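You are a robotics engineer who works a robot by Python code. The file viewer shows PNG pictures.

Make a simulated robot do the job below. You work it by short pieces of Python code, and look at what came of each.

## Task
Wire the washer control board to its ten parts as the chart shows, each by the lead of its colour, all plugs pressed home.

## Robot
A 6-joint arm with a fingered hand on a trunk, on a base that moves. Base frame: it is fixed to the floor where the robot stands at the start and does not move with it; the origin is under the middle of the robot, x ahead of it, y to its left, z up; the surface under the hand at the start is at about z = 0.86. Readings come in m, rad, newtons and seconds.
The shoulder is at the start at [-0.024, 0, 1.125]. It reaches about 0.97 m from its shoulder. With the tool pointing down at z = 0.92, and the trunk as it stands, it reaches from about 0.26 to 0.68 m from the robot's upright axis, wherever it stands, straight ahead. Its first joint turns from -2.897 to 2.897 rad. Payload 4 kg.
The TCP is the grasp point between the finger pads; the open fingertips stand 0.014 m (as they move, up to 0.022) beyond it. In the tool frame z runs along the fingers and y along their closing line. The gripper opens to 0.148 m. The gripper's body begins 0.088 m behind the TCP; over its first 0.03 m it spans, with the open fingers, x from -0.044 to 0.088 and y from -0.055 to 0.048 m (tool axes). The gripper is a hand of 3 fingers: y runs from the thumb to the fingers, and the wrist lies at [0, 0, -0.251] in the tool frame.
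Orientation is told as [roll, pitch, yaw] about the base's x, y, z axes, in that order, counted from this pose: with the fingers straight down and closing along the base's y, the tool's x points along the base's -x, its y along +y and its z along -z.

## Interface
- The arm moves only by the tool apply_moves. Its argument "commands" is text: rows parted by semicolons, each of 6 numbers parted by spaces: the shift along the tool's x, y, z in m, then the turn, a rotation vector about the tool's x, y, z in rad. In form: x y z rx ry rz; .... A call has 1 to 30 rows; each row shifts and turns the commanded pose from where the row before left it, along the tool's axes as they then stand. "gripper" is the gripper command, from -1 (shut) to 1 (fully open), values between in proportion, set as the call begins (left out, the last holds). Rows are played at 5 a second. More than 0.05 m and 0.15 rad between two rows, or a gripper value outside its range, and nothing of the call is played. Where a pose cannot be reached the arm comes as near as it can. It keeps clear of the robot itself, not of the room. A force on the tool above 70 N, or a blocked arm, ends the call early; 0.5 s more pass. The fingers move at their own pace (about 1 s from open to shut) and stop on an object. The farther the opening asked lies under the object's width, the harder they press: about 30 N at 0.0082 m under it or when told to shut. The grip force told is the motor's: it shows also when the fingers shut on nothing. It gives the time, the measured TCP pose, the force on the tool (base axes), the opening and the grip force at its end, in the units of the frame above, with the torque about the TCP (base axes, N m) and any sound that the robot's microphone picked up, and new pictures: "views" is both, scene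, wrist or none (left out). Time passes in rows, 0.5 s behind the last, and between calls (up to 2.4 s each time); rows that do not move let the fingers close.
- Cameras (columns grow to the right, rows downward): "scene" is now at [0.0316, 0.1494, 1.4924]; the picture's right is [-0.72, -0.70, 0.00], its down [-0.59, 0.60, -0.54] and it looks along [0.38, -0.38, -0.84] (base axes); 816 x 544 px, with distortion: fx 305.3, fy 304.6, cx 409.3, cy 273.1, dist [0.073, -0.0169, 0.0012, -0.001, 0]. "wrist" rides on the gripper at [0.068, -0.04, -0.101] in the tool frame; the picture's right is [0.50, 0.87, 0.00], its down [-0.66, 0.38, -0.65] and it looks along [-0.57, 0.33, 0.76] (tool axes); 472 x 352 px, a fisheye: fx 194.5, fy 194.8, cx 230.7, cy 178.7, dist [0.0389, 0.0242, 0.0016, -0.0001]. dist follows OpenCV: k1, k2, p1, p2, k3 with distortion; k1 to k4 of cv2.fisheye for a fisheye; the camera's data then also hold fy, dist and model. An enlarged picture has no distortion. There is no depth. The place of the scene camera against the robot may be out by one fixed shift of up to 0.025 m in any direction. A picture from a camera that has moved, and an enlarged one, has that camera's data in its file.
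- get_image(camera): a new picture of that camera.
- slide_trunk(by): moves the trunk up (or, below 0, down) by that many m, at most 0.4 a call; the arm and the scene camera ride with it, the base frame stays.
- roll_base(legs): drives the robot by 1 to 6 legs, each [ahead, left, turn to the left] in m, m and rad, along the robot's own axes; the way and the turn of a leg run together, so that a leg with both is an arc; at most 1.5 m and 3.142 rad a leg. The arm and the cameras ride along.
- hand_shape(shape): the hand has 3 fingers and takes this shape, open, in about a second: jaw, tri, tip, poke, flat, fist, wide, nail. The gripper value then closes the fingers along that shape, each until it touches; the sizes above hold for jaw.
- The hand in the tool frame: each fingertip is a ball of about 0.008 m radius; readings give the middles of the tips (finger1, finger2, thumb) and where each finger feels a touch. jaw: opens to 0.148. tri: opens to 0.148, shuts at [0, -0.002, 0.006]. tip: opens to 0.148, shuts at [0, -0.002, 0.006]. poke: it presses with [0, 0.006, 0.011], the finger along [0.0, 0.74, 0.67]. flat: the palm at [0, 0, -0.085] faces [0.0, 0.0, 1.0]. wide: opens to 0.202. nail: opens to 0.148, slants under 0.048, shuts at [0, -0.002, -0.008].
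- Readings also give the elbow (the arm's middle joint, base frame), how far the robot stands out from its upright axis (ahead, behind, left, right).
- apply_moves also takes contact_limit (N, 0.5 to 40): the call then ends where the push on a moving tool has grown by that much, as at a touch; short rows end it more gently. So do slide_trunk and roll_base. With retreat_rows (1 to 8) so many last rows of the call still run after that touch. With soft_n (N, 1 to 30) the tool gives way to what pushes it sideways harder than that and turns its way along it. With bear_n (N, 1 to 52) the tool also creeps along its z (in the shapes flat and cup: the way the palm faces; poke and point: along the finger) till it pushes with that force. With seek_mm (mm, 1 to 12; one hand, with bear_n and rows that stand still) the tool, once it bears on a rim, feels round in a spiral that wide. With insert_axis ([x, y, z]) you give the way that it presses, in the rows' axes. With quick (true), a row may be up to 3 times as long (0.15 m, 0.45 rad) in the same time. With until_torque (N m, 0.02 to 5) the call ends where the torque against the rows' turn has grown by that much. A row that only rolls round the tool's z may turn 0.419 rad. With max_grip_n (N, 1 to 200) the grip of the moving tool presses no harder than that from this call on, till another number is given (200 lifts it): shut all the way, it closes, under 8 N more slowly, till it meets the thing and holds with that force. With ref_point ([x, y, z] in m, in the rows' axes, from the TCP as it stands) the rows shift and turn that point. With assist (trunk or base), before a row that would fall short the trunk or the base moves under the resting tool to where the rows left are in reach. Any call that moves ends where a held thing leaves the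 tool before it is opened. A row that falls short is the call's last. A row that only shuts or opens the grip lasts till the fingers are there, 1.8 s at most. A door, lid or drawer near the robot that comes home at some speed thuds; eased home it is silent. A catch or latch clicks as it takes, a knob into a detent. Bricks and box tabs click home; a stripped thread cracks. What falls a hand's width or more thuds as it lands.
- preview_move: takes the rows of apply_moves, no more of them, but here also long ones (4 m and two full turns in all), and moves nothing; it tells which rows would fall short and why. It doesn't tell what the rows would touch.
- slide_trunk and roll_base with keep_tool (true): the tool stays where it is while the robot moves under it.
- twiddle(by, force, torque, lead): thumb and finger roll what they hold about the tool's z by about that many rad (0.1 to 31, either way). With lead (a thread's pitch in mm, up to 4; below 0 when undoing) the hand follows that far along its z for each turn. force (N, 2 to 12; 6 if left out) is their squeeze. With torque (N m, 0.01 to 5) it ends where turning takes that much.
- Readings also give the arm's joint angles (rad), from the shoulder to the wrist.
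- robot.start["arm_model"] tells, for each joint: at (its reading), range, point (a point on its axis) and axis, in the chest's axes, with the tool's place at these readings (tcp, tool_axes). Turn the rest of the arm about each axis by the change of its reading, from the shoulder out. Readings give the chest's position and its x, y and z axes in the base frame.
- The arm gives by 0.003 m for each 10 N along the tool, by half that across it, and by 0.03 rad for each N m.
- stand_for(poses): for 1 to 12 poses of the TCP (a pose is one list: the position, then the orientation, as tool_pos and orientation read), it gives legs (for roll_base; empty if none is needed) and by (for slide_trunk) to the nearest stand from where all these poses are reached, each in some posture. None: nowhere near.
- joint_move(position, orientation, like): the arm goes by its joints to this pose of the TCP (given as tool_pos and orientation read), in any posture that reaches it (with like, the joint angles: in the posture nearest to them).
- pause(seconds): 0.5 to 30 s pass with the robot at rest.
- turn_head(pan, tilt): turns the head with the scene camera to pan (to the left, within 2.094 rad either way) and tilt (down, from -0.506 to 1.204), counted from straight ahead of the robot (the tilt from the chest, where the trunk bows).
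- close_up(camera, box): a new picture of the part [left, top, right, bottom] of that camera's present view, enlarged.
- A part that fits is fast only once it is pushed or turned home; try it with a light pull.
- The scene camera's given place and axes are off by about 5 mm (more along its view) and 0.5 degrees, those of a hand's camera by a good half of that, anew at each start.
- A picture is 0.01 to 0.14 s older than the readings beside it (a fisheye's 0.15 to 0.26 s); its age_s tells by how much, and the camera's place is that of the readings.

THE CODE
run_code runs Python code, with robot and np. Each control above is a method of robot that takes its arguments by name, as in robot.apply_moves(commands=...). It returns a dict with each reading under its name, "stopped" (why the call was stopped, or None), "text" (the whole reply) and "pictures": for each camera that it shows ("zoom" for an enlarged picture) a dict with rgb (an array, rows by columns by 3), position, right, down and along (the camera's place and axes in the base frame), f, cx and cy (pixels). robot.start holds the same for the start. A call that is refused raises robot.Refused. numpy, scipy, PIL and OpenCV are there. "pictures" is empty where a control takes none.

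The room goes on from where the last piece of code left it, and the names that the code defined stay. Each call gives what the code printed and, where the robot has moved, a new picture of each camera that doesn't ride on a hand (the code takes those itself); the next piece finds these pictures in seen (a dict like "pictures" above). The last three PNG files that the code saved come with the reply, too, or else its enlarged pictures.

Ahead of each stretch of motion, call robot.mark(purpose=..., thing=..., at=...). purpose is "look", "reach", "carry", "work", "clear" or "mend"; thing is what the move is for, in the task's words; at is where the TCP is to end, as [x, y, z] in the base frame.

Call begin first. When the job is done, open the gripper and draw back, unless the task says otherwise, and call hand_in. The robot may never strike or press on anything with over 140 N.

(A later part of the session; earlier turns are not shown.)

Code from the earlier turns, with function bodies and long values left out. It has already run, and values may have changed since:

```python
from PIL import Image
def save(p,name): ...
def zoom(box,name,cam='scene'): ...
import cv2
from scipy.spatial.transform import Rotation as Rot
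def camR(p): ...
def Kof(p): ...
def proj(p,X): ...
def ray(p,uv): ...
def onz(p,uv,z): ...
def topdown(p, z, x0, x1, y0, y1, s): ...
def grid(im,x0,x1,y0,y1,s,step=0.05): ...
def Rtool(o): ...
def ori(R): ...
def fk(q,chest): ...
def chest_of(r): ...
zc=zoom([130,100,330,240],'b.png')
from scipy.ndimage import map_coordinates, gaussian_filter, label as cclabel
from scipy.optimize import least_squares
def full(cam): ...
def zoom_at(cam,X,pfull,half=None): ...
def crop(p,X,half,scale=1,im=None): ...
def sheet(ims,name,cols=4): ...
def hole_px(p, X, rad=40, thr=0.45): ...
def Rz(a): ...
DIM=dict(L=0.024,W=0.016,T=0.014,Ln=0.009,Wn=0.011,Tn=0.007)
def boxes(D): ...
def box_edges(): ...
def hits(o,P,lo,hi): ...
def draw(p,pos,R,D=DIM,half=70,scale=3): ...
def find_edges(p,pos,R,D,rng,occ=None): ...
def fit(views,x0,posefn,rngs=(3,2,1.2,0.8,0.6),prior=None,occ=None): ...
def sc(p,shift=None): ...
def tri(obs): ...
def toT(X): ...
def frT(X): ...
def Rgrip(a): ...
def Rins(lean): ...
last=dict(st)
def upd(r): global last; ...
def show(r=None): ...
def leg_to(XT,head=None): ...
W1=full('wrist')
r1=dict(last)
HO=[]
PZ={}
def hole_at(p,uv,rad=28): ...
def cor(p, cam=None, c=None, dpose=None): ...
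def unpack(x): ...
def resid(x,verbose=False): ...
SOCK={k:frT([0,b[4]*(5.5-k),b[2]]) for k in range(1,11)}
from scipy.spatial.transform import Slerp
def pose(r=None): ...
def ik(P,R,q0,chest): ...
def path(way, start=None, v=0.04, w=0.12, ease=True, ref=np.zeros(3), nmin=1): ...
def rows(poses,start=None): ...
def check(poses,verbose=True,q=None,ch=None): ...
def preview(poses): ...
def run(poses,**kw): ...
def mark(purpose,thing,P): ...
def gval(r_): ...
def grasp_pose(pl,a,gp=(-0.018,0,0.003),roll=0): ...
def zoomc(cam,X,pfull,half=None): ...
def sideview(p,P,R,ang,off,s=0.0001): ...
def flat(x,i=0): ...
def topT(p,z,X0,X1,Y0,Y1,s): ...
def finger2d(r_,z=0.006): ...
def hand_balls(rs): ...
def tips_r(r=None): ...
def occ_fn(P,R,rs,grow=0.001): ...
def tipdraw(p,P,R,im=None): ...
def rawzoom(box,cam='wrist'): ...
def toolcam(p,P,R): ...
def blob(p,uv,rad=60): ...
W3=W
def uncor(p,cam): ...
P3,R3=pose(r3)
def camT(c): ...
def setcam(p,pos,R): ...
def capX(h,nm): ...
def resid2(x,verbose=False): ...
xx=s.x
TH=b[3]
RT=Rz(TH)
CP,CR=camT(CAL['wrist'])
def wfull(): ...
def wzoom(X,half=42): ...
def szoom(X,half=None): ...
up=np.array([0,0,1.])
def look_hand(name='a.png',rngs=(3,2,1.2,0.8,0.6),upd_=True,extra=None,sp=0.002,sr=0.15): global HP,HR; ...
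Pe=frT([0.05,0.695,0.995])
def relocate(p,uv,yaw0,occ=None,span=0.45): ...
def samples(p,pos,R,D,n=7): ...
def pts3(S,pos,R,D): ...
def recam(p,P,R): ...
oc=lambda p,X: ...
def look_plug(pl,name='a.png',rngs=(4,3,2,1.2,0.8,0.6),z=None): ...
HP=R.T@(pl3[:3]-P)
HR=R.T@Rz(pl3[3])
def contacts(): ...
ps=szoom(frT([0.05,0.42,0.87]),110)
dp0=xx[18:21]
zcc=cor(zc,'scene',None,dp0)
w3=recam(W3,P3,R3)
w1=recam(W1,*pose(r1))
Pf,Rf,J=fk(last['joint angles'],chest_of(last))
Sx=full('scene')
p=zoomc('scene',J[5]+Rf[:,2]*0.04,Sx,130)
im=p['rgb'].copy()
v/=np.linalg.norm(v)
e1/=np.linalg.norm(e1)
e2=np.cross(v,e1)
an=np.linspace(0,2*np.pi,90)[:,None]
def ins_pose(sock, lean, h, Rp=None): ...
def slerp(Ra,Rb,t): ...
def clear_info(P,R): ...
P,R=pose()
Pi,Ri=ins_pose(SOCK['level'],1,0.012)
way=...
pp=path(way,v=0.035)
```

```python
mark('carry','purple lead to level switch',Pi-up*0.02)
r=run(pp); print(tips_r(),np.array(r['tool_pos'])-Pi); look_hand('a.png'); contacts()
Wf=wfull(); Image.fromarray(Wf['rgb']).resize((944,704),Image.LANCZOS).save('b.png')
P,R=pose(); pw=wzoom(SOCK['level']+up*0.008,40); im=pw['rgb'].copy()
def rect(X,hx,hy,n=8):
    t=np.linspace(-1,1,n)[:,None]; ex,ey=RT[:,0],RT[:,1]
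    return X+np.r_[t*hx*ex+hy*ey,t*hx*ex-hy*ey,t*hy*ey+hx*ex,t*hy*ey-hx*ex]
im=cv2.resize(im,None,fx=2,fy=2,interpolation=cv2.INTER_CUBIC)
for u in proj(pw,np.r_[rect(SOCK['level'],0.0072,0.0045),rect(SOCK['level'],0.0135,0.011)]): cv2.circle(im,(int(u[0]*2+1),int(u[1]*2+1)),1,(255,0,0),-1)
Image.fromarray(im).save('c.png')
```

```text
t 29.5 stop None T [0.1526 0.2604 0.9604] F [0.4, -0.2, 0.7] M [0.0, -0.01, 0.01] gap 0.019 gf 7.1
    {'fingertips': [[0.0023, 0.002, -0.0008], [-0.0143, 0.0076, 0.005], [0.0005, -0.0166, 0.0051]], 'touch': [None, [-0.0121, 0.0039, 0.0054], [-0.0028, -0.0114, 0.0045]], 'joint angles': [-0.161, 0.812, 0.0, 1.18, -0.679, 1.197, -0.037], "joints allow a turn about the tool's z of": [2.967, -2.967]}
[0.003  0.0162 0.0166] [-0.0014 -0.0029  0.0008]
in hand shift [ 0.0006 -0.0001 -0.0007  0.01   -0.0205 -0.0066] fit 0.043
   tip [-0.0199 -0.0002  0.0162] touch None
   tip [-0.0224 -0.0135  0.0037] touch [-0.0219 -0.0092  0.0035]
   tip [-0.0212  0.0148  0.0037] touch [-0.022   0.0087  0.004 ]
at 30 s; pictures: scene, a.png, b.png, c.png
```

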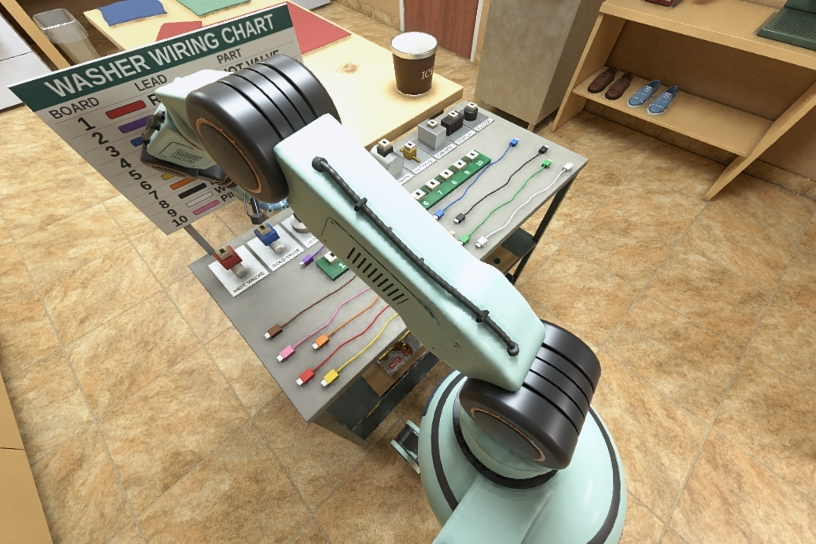

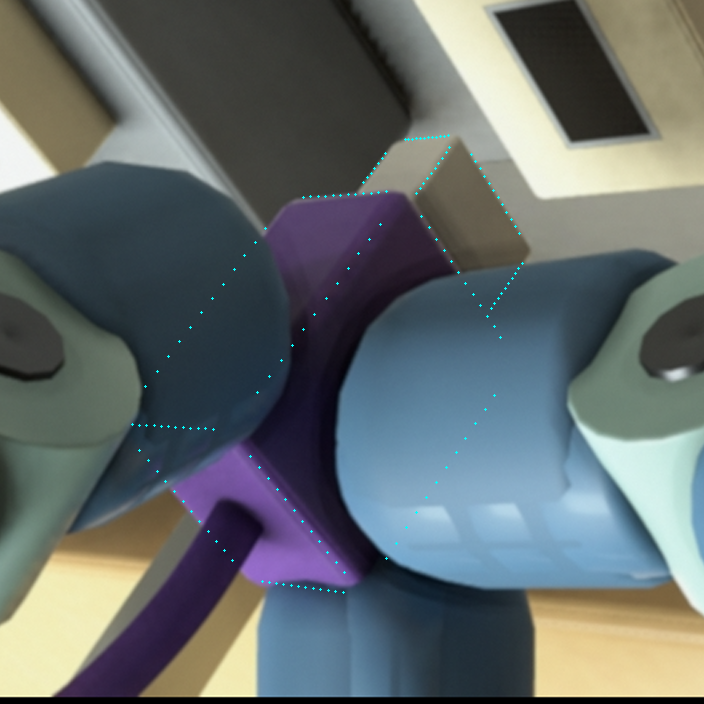

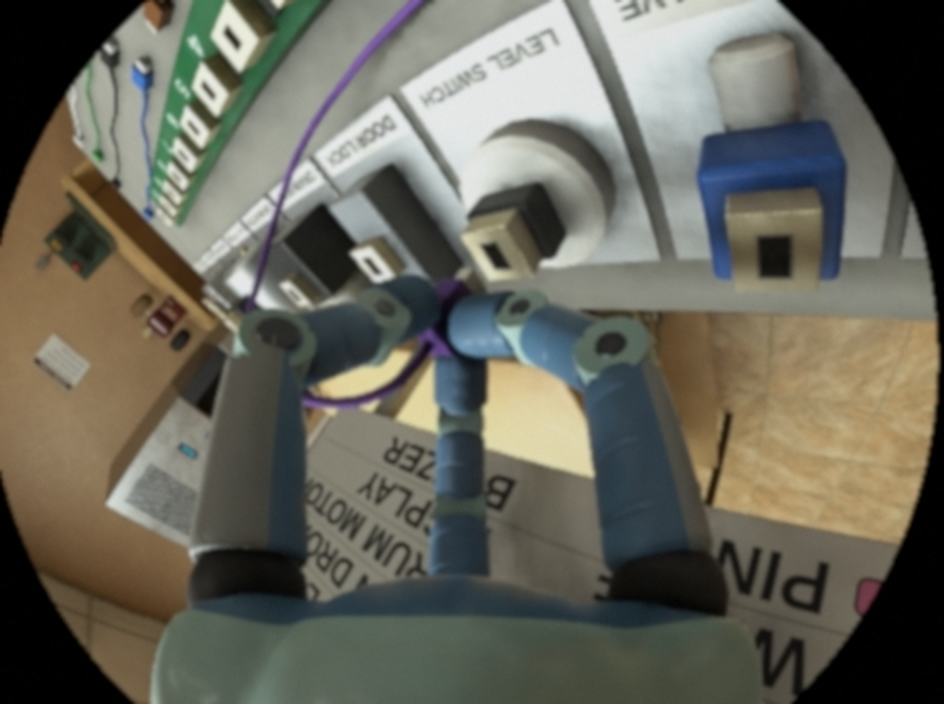

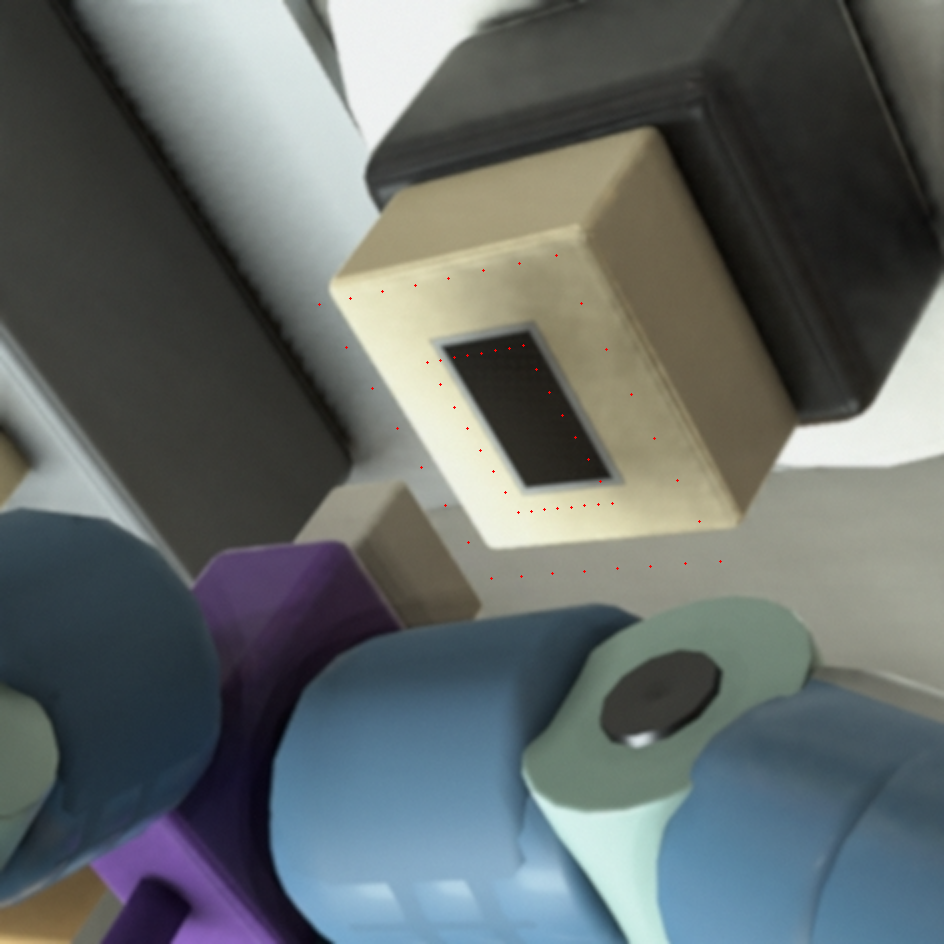

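```python
SD={'part':dict(tx=0.013,ty=0.011,ox=0.0073,oy=0.0045,ix=0.0066,iy=0.0041),'board':dict(tx=0.0135,ty=0.0168,ox=0.0073,oy=0.0045,ix=0.0066,iy=0.0041)}
def rect_s(n=8):
    t=np.linspace(-0.75,0.75,n); o=np.ones(n)
    U=np.r_[np.c_[t,o],np.c_[t,-o],np.c_[o,t],np.c_[-o,t]]; N=np.r_[np.c_[0*o,o],np.c_[0*o,-o],np.c_[o,0*o],np.c_[-o,0*o]]
    return U,N
RU,RN=rect_s()
def sock_pts(x,D):
    Rr=Rz(x[3]); U=np.r_[RU*[D['tx'],D['ty']],RU*[D['ox'],D['oy']],RU*[D['ix'],D['iy']]]; N=np.r_[RN,RN,RN]
    return x[:3]+np.c_[U,0*U[:,0]]@Rr.T,np.c_[N,0*N[:,0]]@Rr.T
def sock_edges(p,x,D,rng,occ=None,coarse=False):
    X,N=sock_pts(x,D); m=len(RU)
    if 'g' not in p: p['g']=gaussian_filter(p['rgb'].astype(float)@[0.5,0.4,0.1],0.8)
    k=np.linspace(-rng,rng,41)*1e-3; T=np.cross([0,0,1.],N); prof=0
    for dt in (-3e-4,0,3e-4):
        Q=X[:,None]+N[:,None]*k[None,:,None]+T[:,None]*dt; uv=proj(p,Q.reshape(-1,3)); prof=prof+map_coordinates(p['g'],[uv[:,1],uv[:,0]],order=1,mode='nearest').reshape(len(X),-1)/3
    g=(prof[:,2:]-prof[:,:-2])/(2*(k[1]-k[0])*1e3); g[:m]*=-1; kk=k[1:-1]
    j=np.argmax(g*np.exp(-0.5*(kk/(rng*1e-3))**2),1); jj=np.clip(j,1,len(kk)-2); I=np.arange(len(X))
    den=g[I,jj-1]-2*g[I,jj]+g[I,jj+1]; off=kk[jj]+(k[1]-k[0])*np.clip(0.5*(g[I,jj-1]-g[I,jj+1])/np.where(den<-1e-6,den,-1e9),-1,1)
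    w=np.clip((g[I,jj]-10)/50,0,1)*(j==jj); u=proj(p,X+N*off[:,None]); H,Wd=p['rgb'].shape[:2]; w=w*((u[:,0]>3)&(u[:,0]<Wd-3)&(u[:,1]>3)&(u[:,1]<H-3))
    if coarse: w[m:2*m]=0
    if occ is not None: w=w*~occ(p,X)
    t=proj(p,X+N*off[:,None]+T*1e-4)-u; t/=np.linalg.norm(t,axis=1)[:,None]
    return u,np.c_[-t[:,1],t[:,0]],w/(p['f']/np.linalg.norm(x[:3]-p['position'])*1e-3)
def fit_sock(views,x0,fn,rngs=(3,2,1,0.4,0.3),occ=None,prior=None):
    x=np.array(x0,float)
    for rg in rngs:
        E=[sock_edges(p,*fn(x,i),rg,occ,rg>0.5) for i,p in enumerate(views)]
        def res(x):
            o=[((proj(p,sock_pts(*fn(x,i))[0])-u)*nn).sum(1)*w for i,(p,(u,nn,w)) in enumerate(zip(views,E))]
            return np.concatenate(o+([prior(x)] if prior else []))
        s=least_squares(res,x,loss='cauchy',f_scale=max(0.1,rg*0.3),x_scale=1e-3); x=s.x
    return x,float(np.median(abs(s.fun[s.fun!=0])))
names=['hot','cold','level','door','heat','coin']; V=[cor(PZ[k][0],'scene') for k in names]; SK=list(SD['part'])
x0=np.r_[[SD['part'][k] for k in SK],np.concatenate([SOCK[k][:2] for k in names])]
x,e=fit_sock(V,x0,lambda x,i:(np.r_[x[6+2*i:8+2*i],SOCK[names[i]][2],TH],dict(zip(SK,x[:6]))),rngs=(2,1,0.6,0.6)); print('scene part',x[:6].round(5),e)
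V=[cor(o[3],'scene') for o in HO if o[1]=='scene' and o[2]==1 and isinstance(o[0],int)]; ks=[o[0] for o in HO if o[1]=='scene' and o[2]==1 and isinstance(o[0],int)]
x0=np.r_[[SD['board'][k] for k in SK],np.concatenate([SOCK[k][:2] for k in ks])]
x,e=fit_sock(V,x0,lambda x,i:(np.r_[x[6+2*i:8+2*i],SOCK[ks[i]][2],TH],dict(zip(SK,x[:6]))),rngs=(2,1,0.6,0.6)); print('scene board',x[:6].round(5),e)
occ=occ_fn(P,R,tips_r(),0.002); s0=SOCK['level']
x0=np.r_[[SD['part'][k] for k in SK],s0[:2],TH]
x,e=fit_sock([pw],x0[6:],lambda x,i:(np.r_[x[:2],s0[2],x[2]],SD['part']),rngs=(4,3,2,1),occ=occ); x0[6:]=x
x,e=fit_sock([pw],x0,lambda x,i:(np.r_[x[6:8],s0[2],x[8]],dict(zip(SK,x[:6]))),rngs=(1,0.6,0.35,0.3),occ=occ); print('wrist part',x[:6].round(5),e,(x[6:8]-s0[:2]),x[8]-TH)
```

```text
scene part [     0.014       0.0119   7805.655  -12406.6745      0.0067      0.0041] 0.0521471958898814
scene board [    0.014      0.0168 60612.1349  3720.4821     0.0067     0.0041] 0.14548506470187622
wrist part [ 0.0136  0.0111 31.81   12.3952  0.0066  0.004 ] 0.007640218968030716 [-0.0012  0.002 ] 0.004002354590329549
at 30 s; pictures: none, as the robot has not moved
```

```python
x0=np.r_[0.0136,0.0111,0.0073,0.0046,0.0066,0.004,x[6:]]
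x,e=fit_sock([pw],x0,lambda x,i:(np.r_[x[6:8],s0[2],x[8]],dict(zip(SK,x[:6]))),rngs=(0.35,0.3),occ=occ); print('wrist part',(x[:6]*1000).round(3),e,(x[6:8]-s0[:2]),x[8]-TH)
SD['part']=dict(zip(SK,map(float,x[:6]))); 
for k in SK[2:]: SD['board'][k]=SD['part'][k]
hole=np.r_[x[6:8],s0[2]]
def nose(): 
    P,R=pose(); return P+R@(HP+HR[:,0]*DIM['Ln'])
print('nose-hole',(nose()-hole)@RT,'tilt',Rot.from_matrix(R@HR@Rins(1).T).as_rotvec()@RT)
pp=[ins_pose(hole,1,h) for h in (0.009,0.006,0.003,0.0015,0,-0.0015,-0.003,-0.0045,-0.006,-0.0075,-0.009,-0.0105)]
mark('work','purple plug into level switch',pp[-2][0])
r=run(pp,contact_limit=5); print(r['text'].splitlines()[-1]); print('nose-hole',(nose()-hole)@RT)
look_hand('a.png'); contacts(); print('nose-hole',(nose()-hole)@RT)
```

```text
wrist part [13.605 11.077  7.371  4.237  6.616  4.034] 0.011455474075023776 [-0.0012  0.002 ] 0.0033948645025931312
nose-hole [ 0.0013 -0.0049  0.0121] tilt [ 0.0229 -0.0054 -0.0107]
t 32.4 stop stopped in row 10: the force on the tool changed by as much as was asked; the commanded pose now lies on the row's line, as far along as the tool got T [0.1523 0.2654 0.9462] F [0.1, 0.0, 2.6] M [0.0, 0.01, -0.01] gap 0.0201 gf 16.7
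    {'fingertips': [[-0.0007, 0.0008, -0.0029], [-0.0143, 0.0081, 0.0039], [0.0005, -0.0166, 0.0051]], 'touch': [[-0.004, -0.0011, 0.0058], [-0.0108, 0.0045, 0.0043], [-0.0015, -0.0122, 0.0049]], 'joint angles': [-0.178, 0.841, 0.0, 1.176, -0.707, 1.197, -0.007], "joints allow a turn about the tool's z of": [2.967, -2.967], 'stopped in row 10': "the force on the tool changed by as much as was asked; the commanded pose now lies on the row's line, as far along as the tool got"}
stopped in row 10: the force on the tool changed by as much as was asked; the commanded pose now lies on the row's line, as far along as the tool got
nose-hole [ 0.001  -0.0007 -0.0018]
in hand shift [-0.0009  0.0001 -0.0003  0.0048  0.0004  0.0015] fit 0.05
   tip [-0.0226 -0.0006  0.0152] touch [-0.0178 -0.001   0.007 ]
   tip [-0.0222 -0.014   0.005 ] touch [-0.0211 -0.0092  0.0056]
   tip [-0.0203  0.0147  0.004 ] touch [-0.0203  0.0099  0.0046]
nose-hole [ 0.0008 -0.001  -0.0009]
at 32 s; pictures: scene, a.png
```

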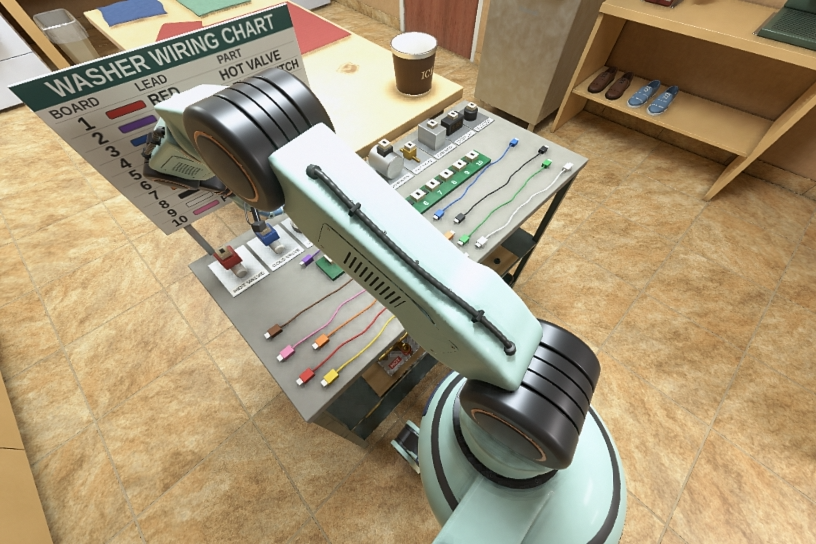

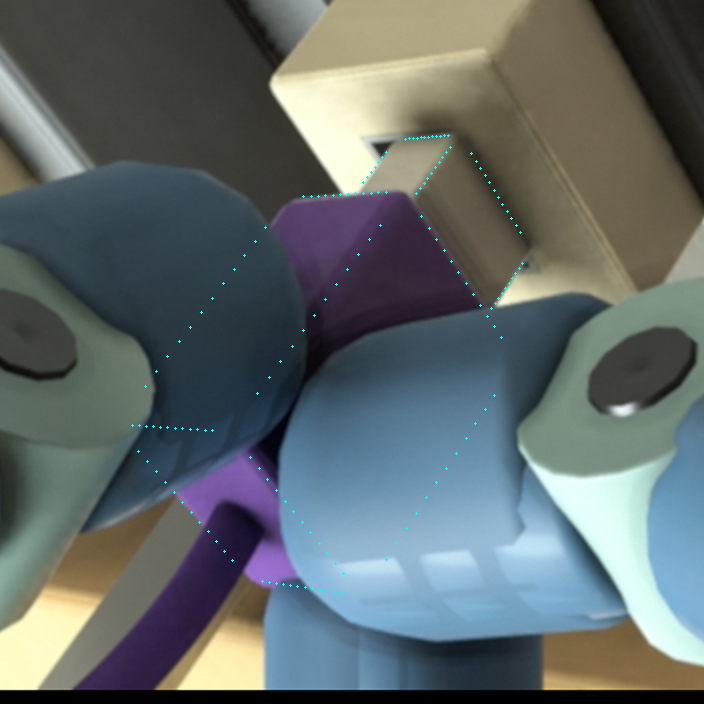

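```python
def plug_occ(P,R):
    pos,Rp=P+R@HP,R@HR; oc=occ_fn(P,R,tips_r(),0.0025)
    def f(p,X):
        o=Rp.T@(p['position']-pos); L_=(X-pos)@Rp; m=oc(p,X)
        for lo,hi in boxes(DIM): m|=hits(o,o+(L_-o)*1.1,lo-0.0006,hi+0.0006)
        return m
    return f
def look_sock(s0,kind,name='c.png',rngs=(4,3,2,1,0.4,0.3),free=False):
    P,R=pose(); pw=wzoom(s0+up*0.004,38); occ=plug_occ(P,R); D=SD[kind]
    x,e=fit_sock([pw],np.r_[s0[:2],TH],lambda x,i:(np.r_[x[:2],s0[2],x[2]],D),rngs=rngs,occ=occ); x=np.r_[x[:2],s0[2],x[2]]
    xf,ef=fit_sock([pw],x,lambda x,i:(x,D),rngs=(0.4,0.3,0.3),occ=occ)
    im=cv2.resize(pw['rgb'],None,fx=1.5,fy=1.5,interpolation=cv2.INTER_CUBIC); X=sock_pts(xf,D)[0]
    for u in proj(pw,X[~occ(pw,X)]): cv2.circle(im,(int(u[0]*1.5+0.75),int(u[1]*1.5+0.75)),1,(255,0,0),-1)
    Sp=samples(pw,P+R@HP,R@HR,DIM,10)
    for u in proj(pw,pts3(Sp,P+R@HP,R@HR,DIM)): cv2.circle(im,(int(u[0]*1.5+0.75),int(u[1]*1.5+0.75)),1,(0,255,255),-1)
    if name: Image.fromarray(im).save(name)
    print('socket shift',(x[:3]-s0)@RT,'yaw %.3f'%(x[3]-TH),'fit %.3f'%e,'| free',(xf[:3]-s0)@RT,'%.3f'%ef)
    return x,xf,pw
x,xf,pw=look_sock(hole,'part')
N=nose(); print('nose-hole(z fixed)',(N-x[:3])@RT,'nose-hole(free)',(N-xf[:3])@RT)
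for hh in (x,xf):
    v=N-pw['position']; t=(hh[2]-pw['position'][2])/v[2]; print('same plane',(pw['position']+v*t-hh[:3])@RT)
```

```text
numpy/_core/fromnumeric.py:3860: RuntimeWarning: Mean of empty slice.
  return _methods._mean(a, axis=axis, dtype=dtype,
numpy/_core/_methods.py:144: RuntimeWarning: invalid value encountered in scalar divide
  ret = ret.dtype.type(ret / rcount)
socket shift [0.0008 0.0004 0.    ] yaw 0.007 fit 0.008 | free [-0.0583  0.0951  0.0855] nan
nose-hole(z fixed) [ 0.     -0.0014 -0.0009] nose-hole(free) [ 0.0591 -0.0961 -0.0864]
same plane [-0.0007 -0.0003  0.    ]
same plane [-0.0137  0.011   0.    ]
at 32 s; pictures: c.png
```

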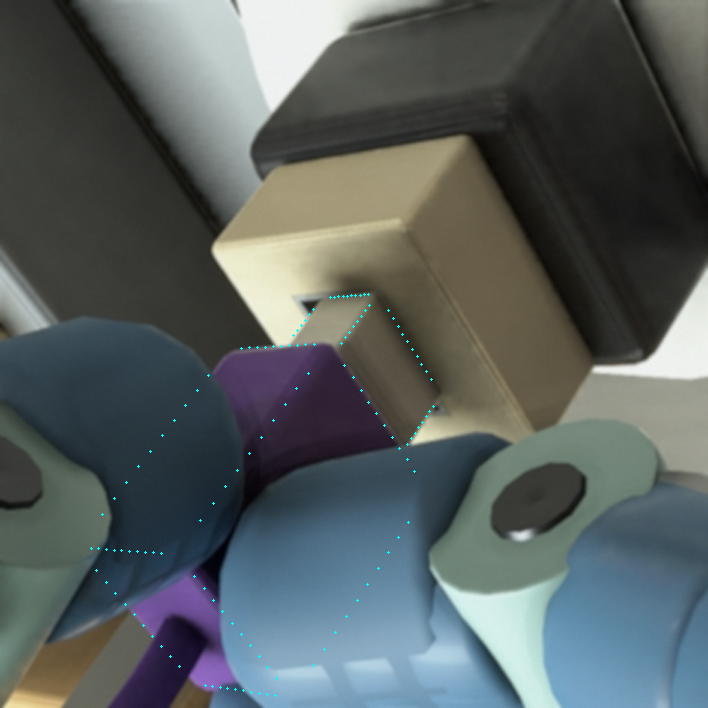

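```python
def look_sock(s0,kind,name='c.png',rngs=(4,3,2,1,0.4,0.3)):
    P,R=pose(); pw=wzoom(s0+up*0.004,38); occ=plug_occ(P,R); D=SD[kind]
    x,e=fit_sock([pw],np.r_[s0[:2],TH],lambda x,i:(np.r_[x[:2],s0[2],x[2]],D),rngs=rngs,occ=occ); x=np.r_[x[:2],s0[2],x[2]]
    xf,ef=fit_sock([pw],x,lambda x,i:(x,D),rngs=(0.4,0.3),occ=occ,prior=lambda y:np.array([(y[2]-s0[2])/0.002*0.1]))
    im=cv2.resize(pw['rgb'],None,fx=1.5,fy=1.5,interpolation=cv2.INTER_CUBIC); X=sock_pts(xf,D)[0]
    for u in proj(pw,X[~occ(pw,X)]): cv2.circle(im,(int(u[0]*1.5+0.75),int(u[1]*1.5+0.75)),1,(255,0,0),-1)
    Sp=samples(pw,P+R@HP,R@HR,DIM,10)
    for u in proj(pw,pts3(Sp,P+R@HP,R@HR,DIM)): cv2.circle(im,(int(u[0]*1.5+0.75),int(u[1]*1.5+0.75)),1,(0,255,255),-1)
    if name: Image.fromarray(im).save(name)
    print('socket shift',(x[:3]-s0)@RT,'yaw %.3f'%(x[3]-TH),'fit %.3f'%e,'| free',(xf[:3]-s0)@RT,'%.3f'%ef)
    return x,xf,pw
x,xf,pw=look_sock(hole,'part',None)
print((onz(pw,np.array([(372,293),(441,393),(292,296),(452,414)])/1.5,x[2])-x[:3])@RT)
pz=wzoom(x[:3],20); im=cv2.resize(pz['rgb'],None,fx=2,fy=2,interpolation=cv2.INTER_CUBIC)
for u in proj(pz,np.r_[rect(x[:3],0.0066,0.004,15)]): cv2.circle(im,(int(u[0]*2+1),int(u[1]*2+1)),1,(255,0,0),-1)
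Image.fromarray(im).save('c.png')
```

```text
socket shift [0.0008 0.0004 0.    ] yaw 0.008 fit 0.003 | free [0.0008 0.0004 0.    ] 0.005
[[-0.0066  0.0025  0.    ]
 [ 0.005   0.0032  0.    ]
 [-0.007  -0.007   0.    ]
 [ 0.0075  0.003   0.    ]]
at 32 s; pictures: c.png
```

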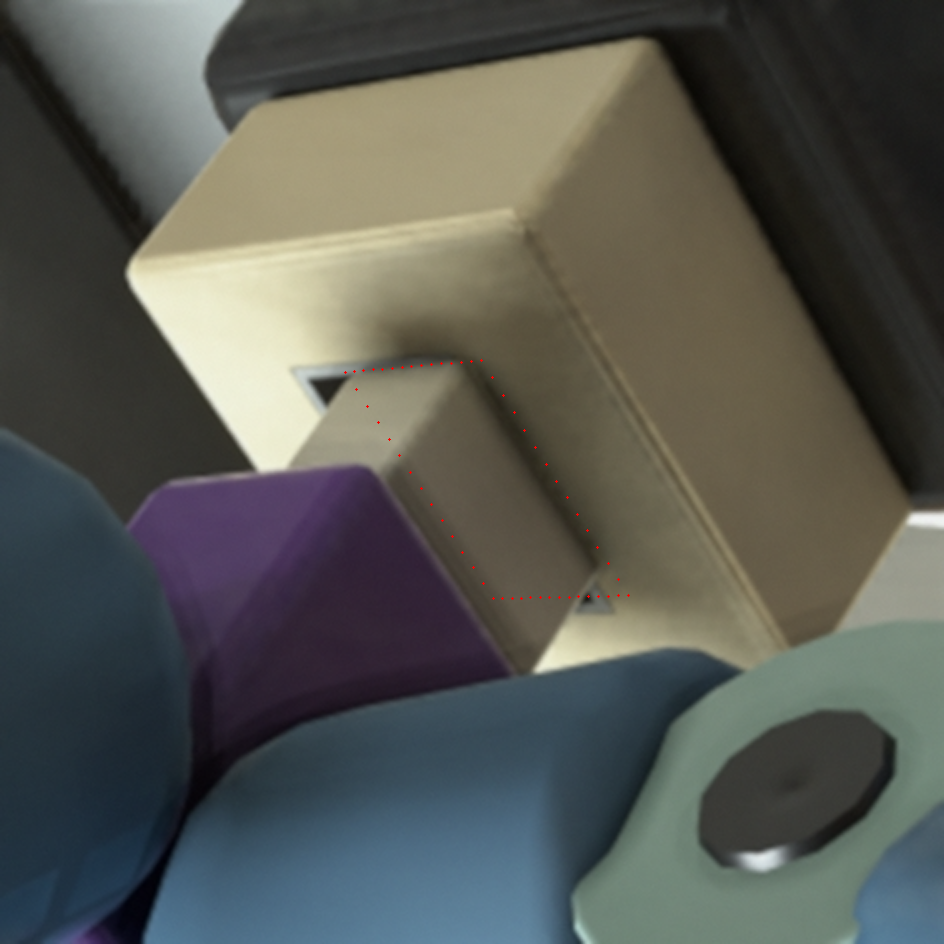

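```python
P,R=pose(); occ=plug_occ(P,R); D=SD['part']
for xx_ in (x,x+np.r_[RT@[0.0002,-0.002,0],0]):
    u,nn,w=sock_edges(pz,xx_,D,1.5,occ,True); print((w*10).reshape(12,8).round(1))
im=cv2.resize(pz['rgb'],None,fx=2,fy=2,interpolation=cv2.INTER_CUBIC); X=sock_pts(xx_,D)[0]
for q,m in zip(proj(pz,X),occ(pz,X)): cv2.circle(im,(int(q[0]*2+1),int(q[1]*2+1)),2,(0,0,255) if m else (255,0,0),-1)
for q in u[w>0]: cv2.circle(im,(int(q[0]*2+1),int(q[1]*2+1)),2,(0,255,0),-1)
Image.fromarray(im).save('c.png')
```

```text
[[0.3 0.2 0.5 0.9 0.9 0.9 0.9 0. ]
 [0.  0.  0.  0.  0.  0.  0.  0. ]
 [0.  0.  0.  0.  0.  0.  0.  0. ]
 [0.9 0.9 0.9 0.9 0.9 0.9 0.9 0.9]
 [0.  0.  0.  0.  0.  0.  0.  0. ]
 [0.  0.  0.  0.  0.  0.  0.  0. ]
 [0.  0.  0.  0.  0.  0.  0.  0. ]
 [0.  0.  0.  0.  0.  0.  0.  0. ]
 [0.  0.  0.  0.  0.  0.  0.  0. ]
 [0.  0.  0.  0.  0.  0.  0.  0. ]
 [0.  0.  0.  0.  0.  0.  0.  0.9]
 [0.  0.  0.  0.  0.  0.  0.  0. ]]
[[0.3 0.2 0.5 0.6 0.7 0.5 0.  0. ]
 [0.9 0.9 0.9 0.  0.  0.  0.  0. ]
 [0.  0.  0.  0.  0.  0.  0.  0. ]
 [0.9 0.9 0.9 0.9 0.9 0.9 0.9 0.9]
 [0.  0.  0.  0.  0.  0.  0.  0. ]
 [0.  0.  0.  0.  0.  0.  0.  0. ]
 [0.  0.  0.  0.  0.  0.  0.  0. ]
 [0.  0.  0.  0.  0.  0.  0.  0. ]
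 [0.  0.  0.  0.  0.  0.  0.  0. ]
 [0.  0.  0.  0.  0.  0.  0.  0. ]
 [0.  0.  0.  0.  0.  0.  0.  0. ]
 [0.  0.  0.  0.  0.  0.  0.  0. ]]
at 32 s; pictures: c.png
```

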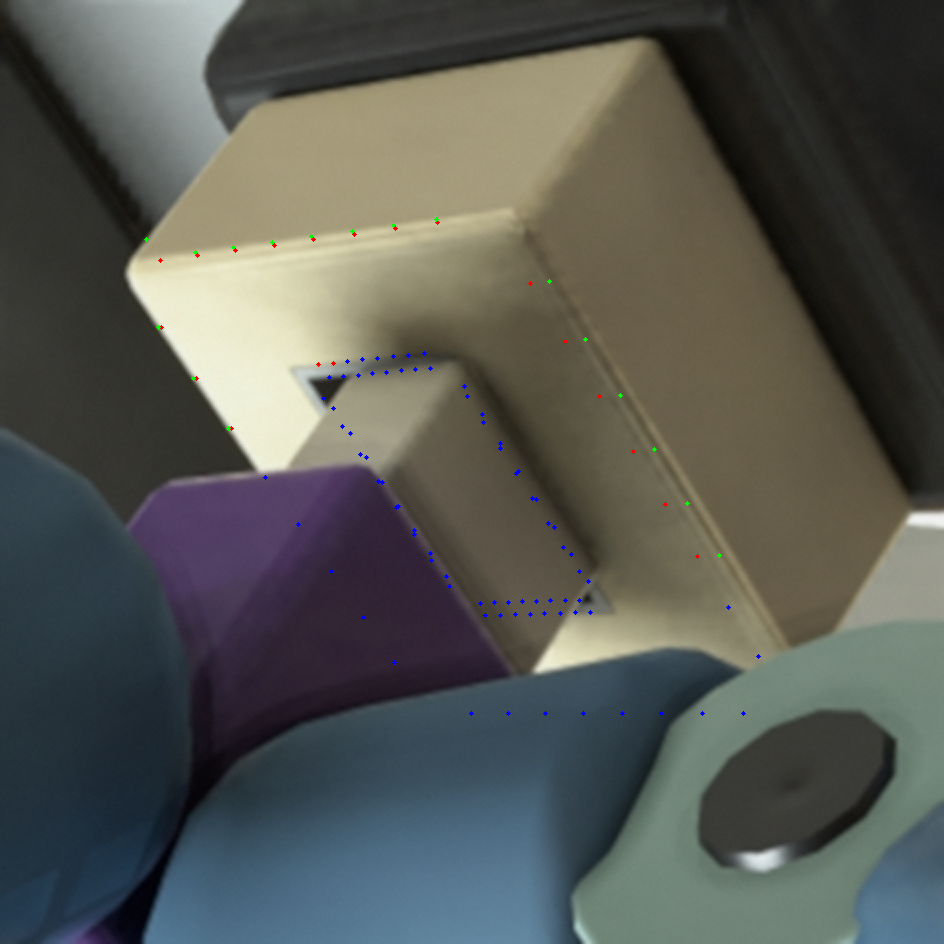

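```python
for k in SD: SD[k].update(ix=0.0067,iy=0.0041,ox=0.0074,oy=0.0047)
SD['part'].update(tx=0.0138,ty=0.0114)
P,R=pose(); d=RT@np.array([0.001,-0.0015,0])
pp=[(P+up*0.001+d*0.5,R),(P+up*0.001+d,R)]+[(P+d-up*h,R) for h in np.arange(0.0,0.0125,0.0015)]
Pc=P.copy()
r=run(pp,contact_limit=7); print('sunk',(np.array(r['tool_pos'])-Pc)@RT)
look_hand('a.png'); contacts()
```

```text
t 34.8 stop stopped in row 10: the force on the tool changed by as much as was asked; the commanded pose now lies on the row's line, as far along as the tool got T [0.1523 0.266  0.942 ] F [0.3, 0.8, 1.7] M [-0.04, -0.03, -0.03] gap 0.0199 gf 18.9
    {'fingertips': [[-0.0007, 0.0008, -0.0029], [-0.0143, 0.0075, 0.005], [0.0002, -0.0161, 0.0039]], 'touch': [[-0.0033, -0.0028, 0.006], [-0.0108, 0.004, 0.0048], [-0.0017, -0.0107, 0.0052]], 'joint angles': [-0.176, 0.846, 0.0, 1.182, -0.71, 1.189, 0.0], "joints allow a turn about the tool's z of": [2.967, -2.967], 'stopped in row 10': "the force on the tool changed by as much as was asked; the commanded pose now lies on the row's line, as far along as the tool got"}
sunk [-0.0001  0.0006 -0.0042]
in hand shift [-0.0024  0.0009  0.0012 -0.2098 -0.2035  0.0474] fit 0.067
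   tip [-0.0183 -0.0036  0.0138] touch [-0.0152 -0.0005  0.0049]
   tip [-0.0203 -0.0139  0.0003] touch [-0.0191 -0.0094  0.0021]
   tip [-0.0181  0.0131  0.0064] touch [-0.0169  0.0074  0.0051]
at 35 s; pictures: scene, a.png
```

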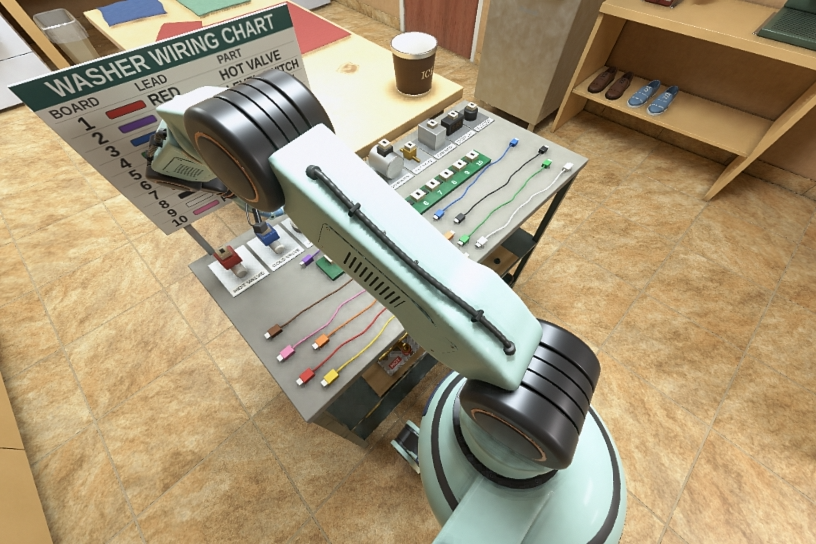

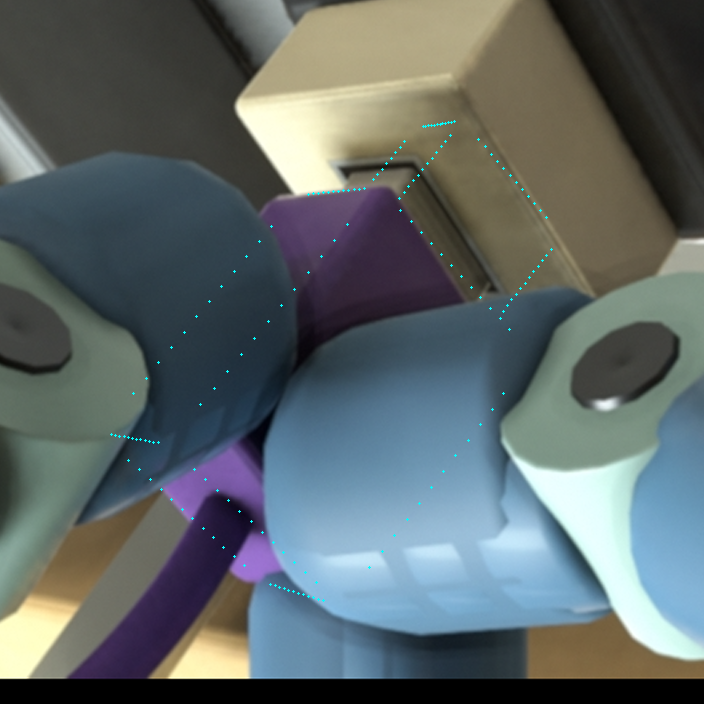

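```python
P,R=pose(); Pc2=P.copy()
pp=[(P-up*h,R) for h in np.arange(0.001,0.0115,0.00125)]
r=run(pp,contact_limit=22); print(r['text']); print('sunk',(np.array(r['tool_pos'])-Pc)@RT)
pw=wzoom(hole+up*0.012,40); Image.fromarray(pw['rgb']).resize((944,944),Image.LANCZOS).save('a.png')
```

```text
t 36.8 stop None T [0.1516 0.2655 0.9353] F [3.0, -0.8, 12.0] M [-0.08, 0.0, 0.05] gap 0.0205 gf 20.7
    {'fingertips': [[-0.0007, 0.0004, -0.0044], [-0.0141, 0.0076, 0.0042], [0.0002, -0.0161, 0.0039]], 'touch': [[-0.003, -0.0044, 0.0044], [-0.0123, 0.0035, 0.0037], [-0.0019, -0.0121, 0.004]], 'joint angles': [-0.176, 0.855, 0.0, 1.185, -0.719, 1.178, 0.012], "joints allow a turn about the tool's z of": [2.967, -2.967], 'heard': 'snap'}
time_s: 36.8
tool_pos: [0.7899, -0.0703, 0.9353]
orientation: [-0.327, -0.558, -1.21]
wrist_force: [3.0, -0.8, 12.0]
moment: [-0.08, 0.0, 0.05]
finger_gap: 0.0205
grip_force: 20.7
shape: jaw
fingertips: [[-0.0007, 0.0004, -0.0044], [-0.0141, 0.0076, 0.0042], [0.0002, -0.0161, 0.0039]]
touch: [[-0.003, -0.0044, 0.0044], [-0.0123, 0.0035, 0.0037], [-0.0019, -0.0121, 0.004]]
joint angles: [-0.176, 0.855, 0.0, 1.185, -0.719, 1.178, 0.012]
elbow: [0.5163, 0.096, 1.2969]
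joints allow a turn about the tool's z of: [2.967, -2.967]
trunk travel left (down, up): [-0.275, 0.042]
robot x, y, heading: [0.2082, 0.122, -0.254]
stands out: [0.667, 0.278, 0.348, 0.26]
chest position: [0.1549, 0.1359, 1.13]
chest axes: [[0.9593, -0.25, -0.1315], [0.2522, 0.9677, -0.0002], [0.1273, -0.033, 0.9913]]
head pan, tilt: [-0.796, 1.004]
heard: snap
sunk [-0.0008  0.0001 -0.0109]
at 37 s; pictures: scene, a.png
```

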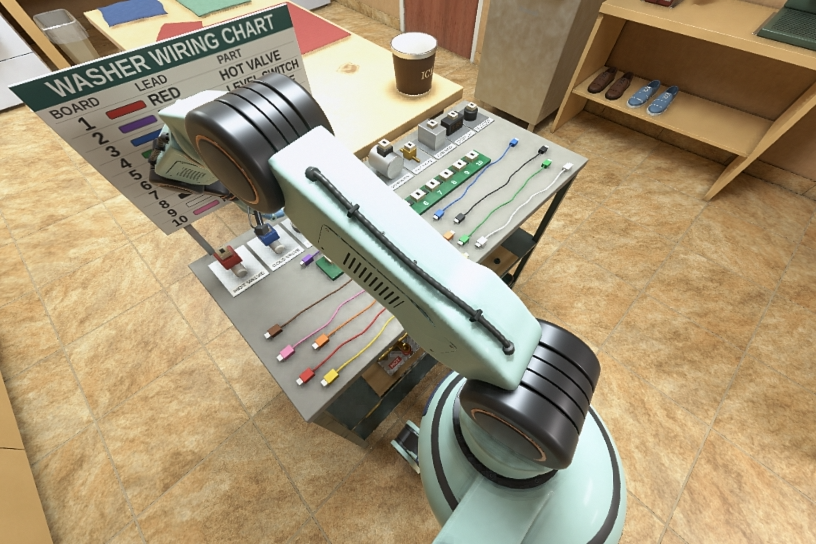

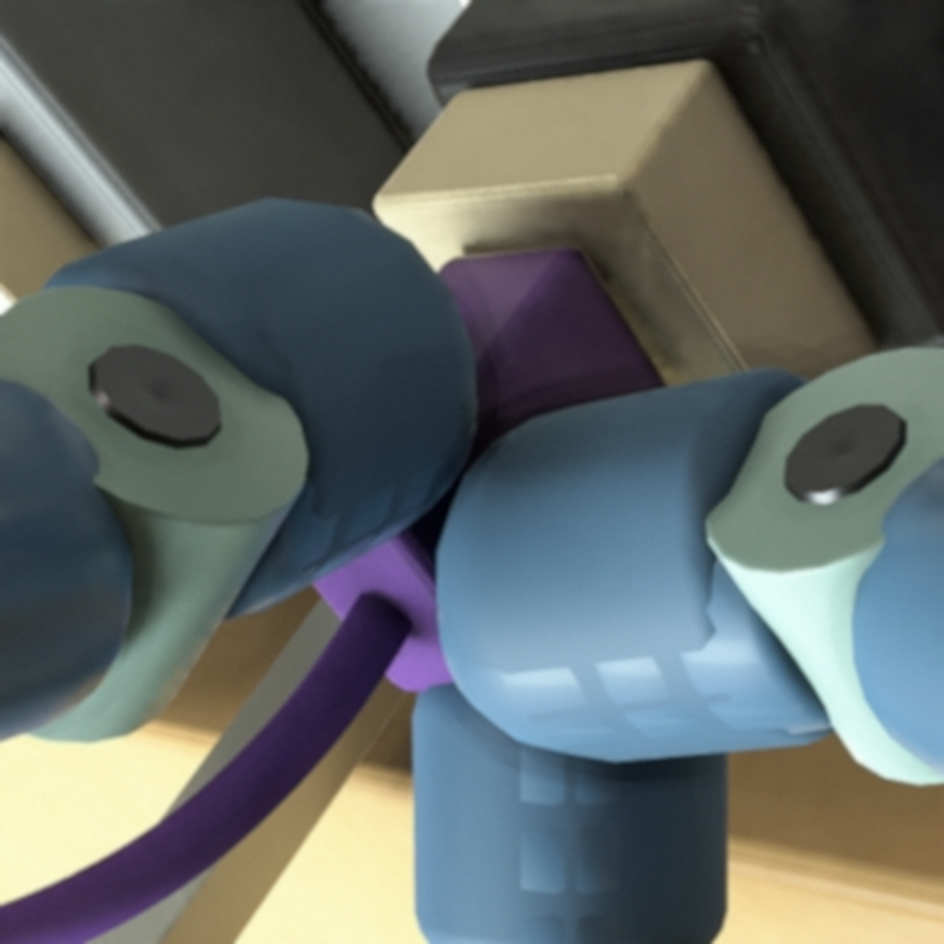

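```python
P,R=pose()
r=run([(P+up*0.003,R),(P+up*0.0058,R),(P+up*0.0058,R),(P+up*0.0058,R)]); print('sunk',(np.array(r['tool_pos'])-Pc)@RT)
pw=wzoom(hole+up*0.012,40); Image.fromarray(pw['rgb']).resize((708,708),Image.LANCZOS).save('a.png')
ps=szoom(frT([0.04,0.33,0.87]),66); save(ps,'b.png')
```

```text
t 37.7 stop None T [0.1522 0.2659 0.9373] F [-0.5, 1.5, 2.3] M [0.0, 0.03, 0.0] gap 0.0204 gf 20.3
    {'mean force': [-0.39, 1.64, 2.98], 'fingertips': [[-0.0008, 0.0005, -0.0032], [-0.0141, 0.0076, 0.0042], [0.0002, -0.0161, 0.0039]], 'touch': [[-0.0038, -0.0046, 0.0046], [-0.0117, 0.0042, 0.004], [-0.0025, -0.0124, 0.0037]], 'joint angles': [-0.175, 0.855, 0.0, 1.178, -0.712, 1.183, 0.003], "joints allow a turn about the tool's z of": [2.967, -2.967]}
sunk [-0.0001  0.0005 -0.0089]
at 38 s; pictures: scene, a.png, b.png
```

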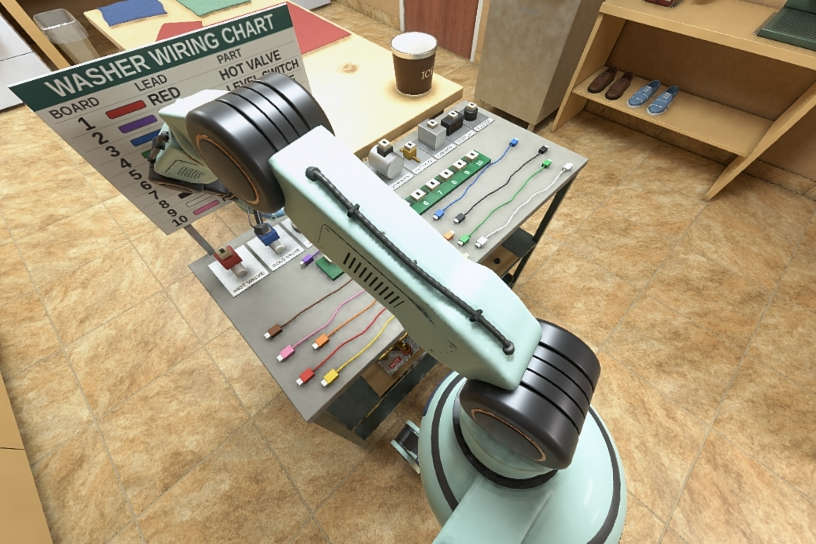

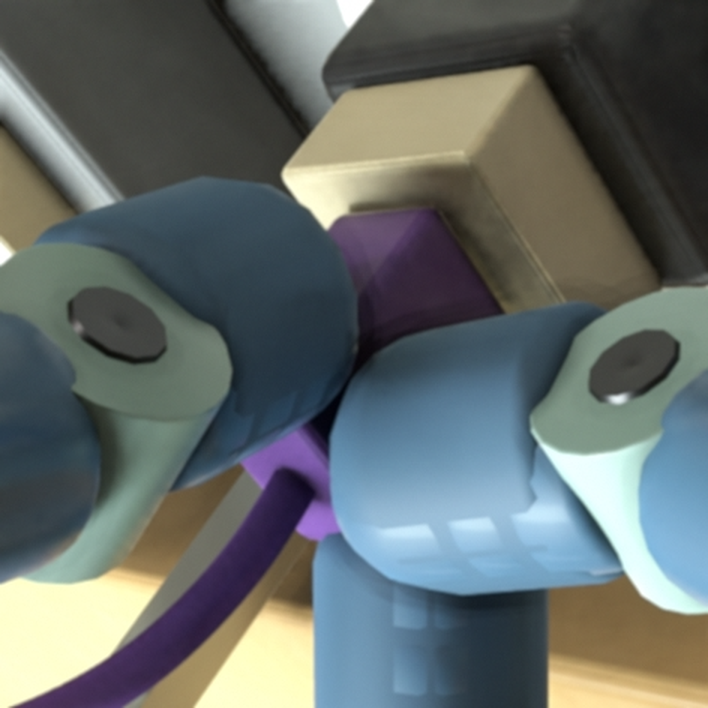

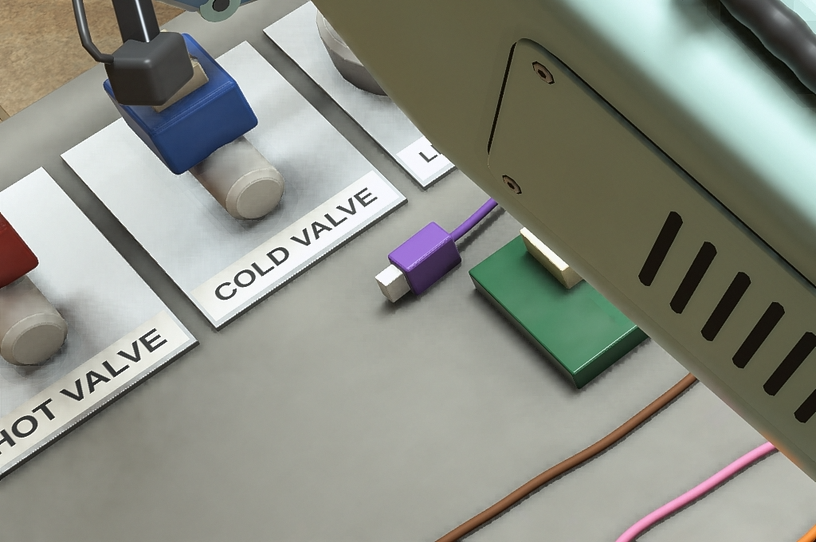

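```python
P,R=pose()
r=run([(P+up*0.003,R),(P+up*0.003,R),(P+up*0.003,R)]); print('sunk',(np.array(r['tool_pos'])-Pc)@RT)
pw=wzoom(hole+up*0.012,40); Image.fromarray(pw['rgb']).resize((708,708),Image.LANCZOS).save('a.png')
ps=szoom(frT([0.04,0.33,0.87]),66)
pl=relocate(ps,(422,250),TH+np.pi/2); print(toT(pl[:3]),pl[3]-TH); Image.fromarray(draw(ps,pl[:3],Rz(pl[3]),half=90,scale=4)).save('b.png')
```

```text
t 38.8 stop None T [0.1527 0.2646 0.9373] F [-1.3, 0.6, -3.5] M [0.08, 0.01, -0.03] gap 0.0201 gf 19.4
    {'mean force': [-0.64, 0.45, -2.99], 'fingertips': [[-0.0012, 0.0007, -0.0036], [-0.0134, 0.0075, 0.0043], [0.0003, -0.0162, 0.005]], 'touch': [[-0.0038, -0.0041, 0.0048], [-0.0114, 0.0043, 0.0051], [-0.002, -0.0116, 0.005]], 'joint angles': [-0.175, 0.852, 0.0, 1.18, -0.71, 1.183, 0.0], "joints allow a turn about the tool's z of": [2.967, -2.967]}
sunk [ 0.0003 -0.0008 -0.0089]
[0.0438 0.3304 0.8667] 1.5979591248703149
at 39 s; pictures: scene, a.png, b.png
```

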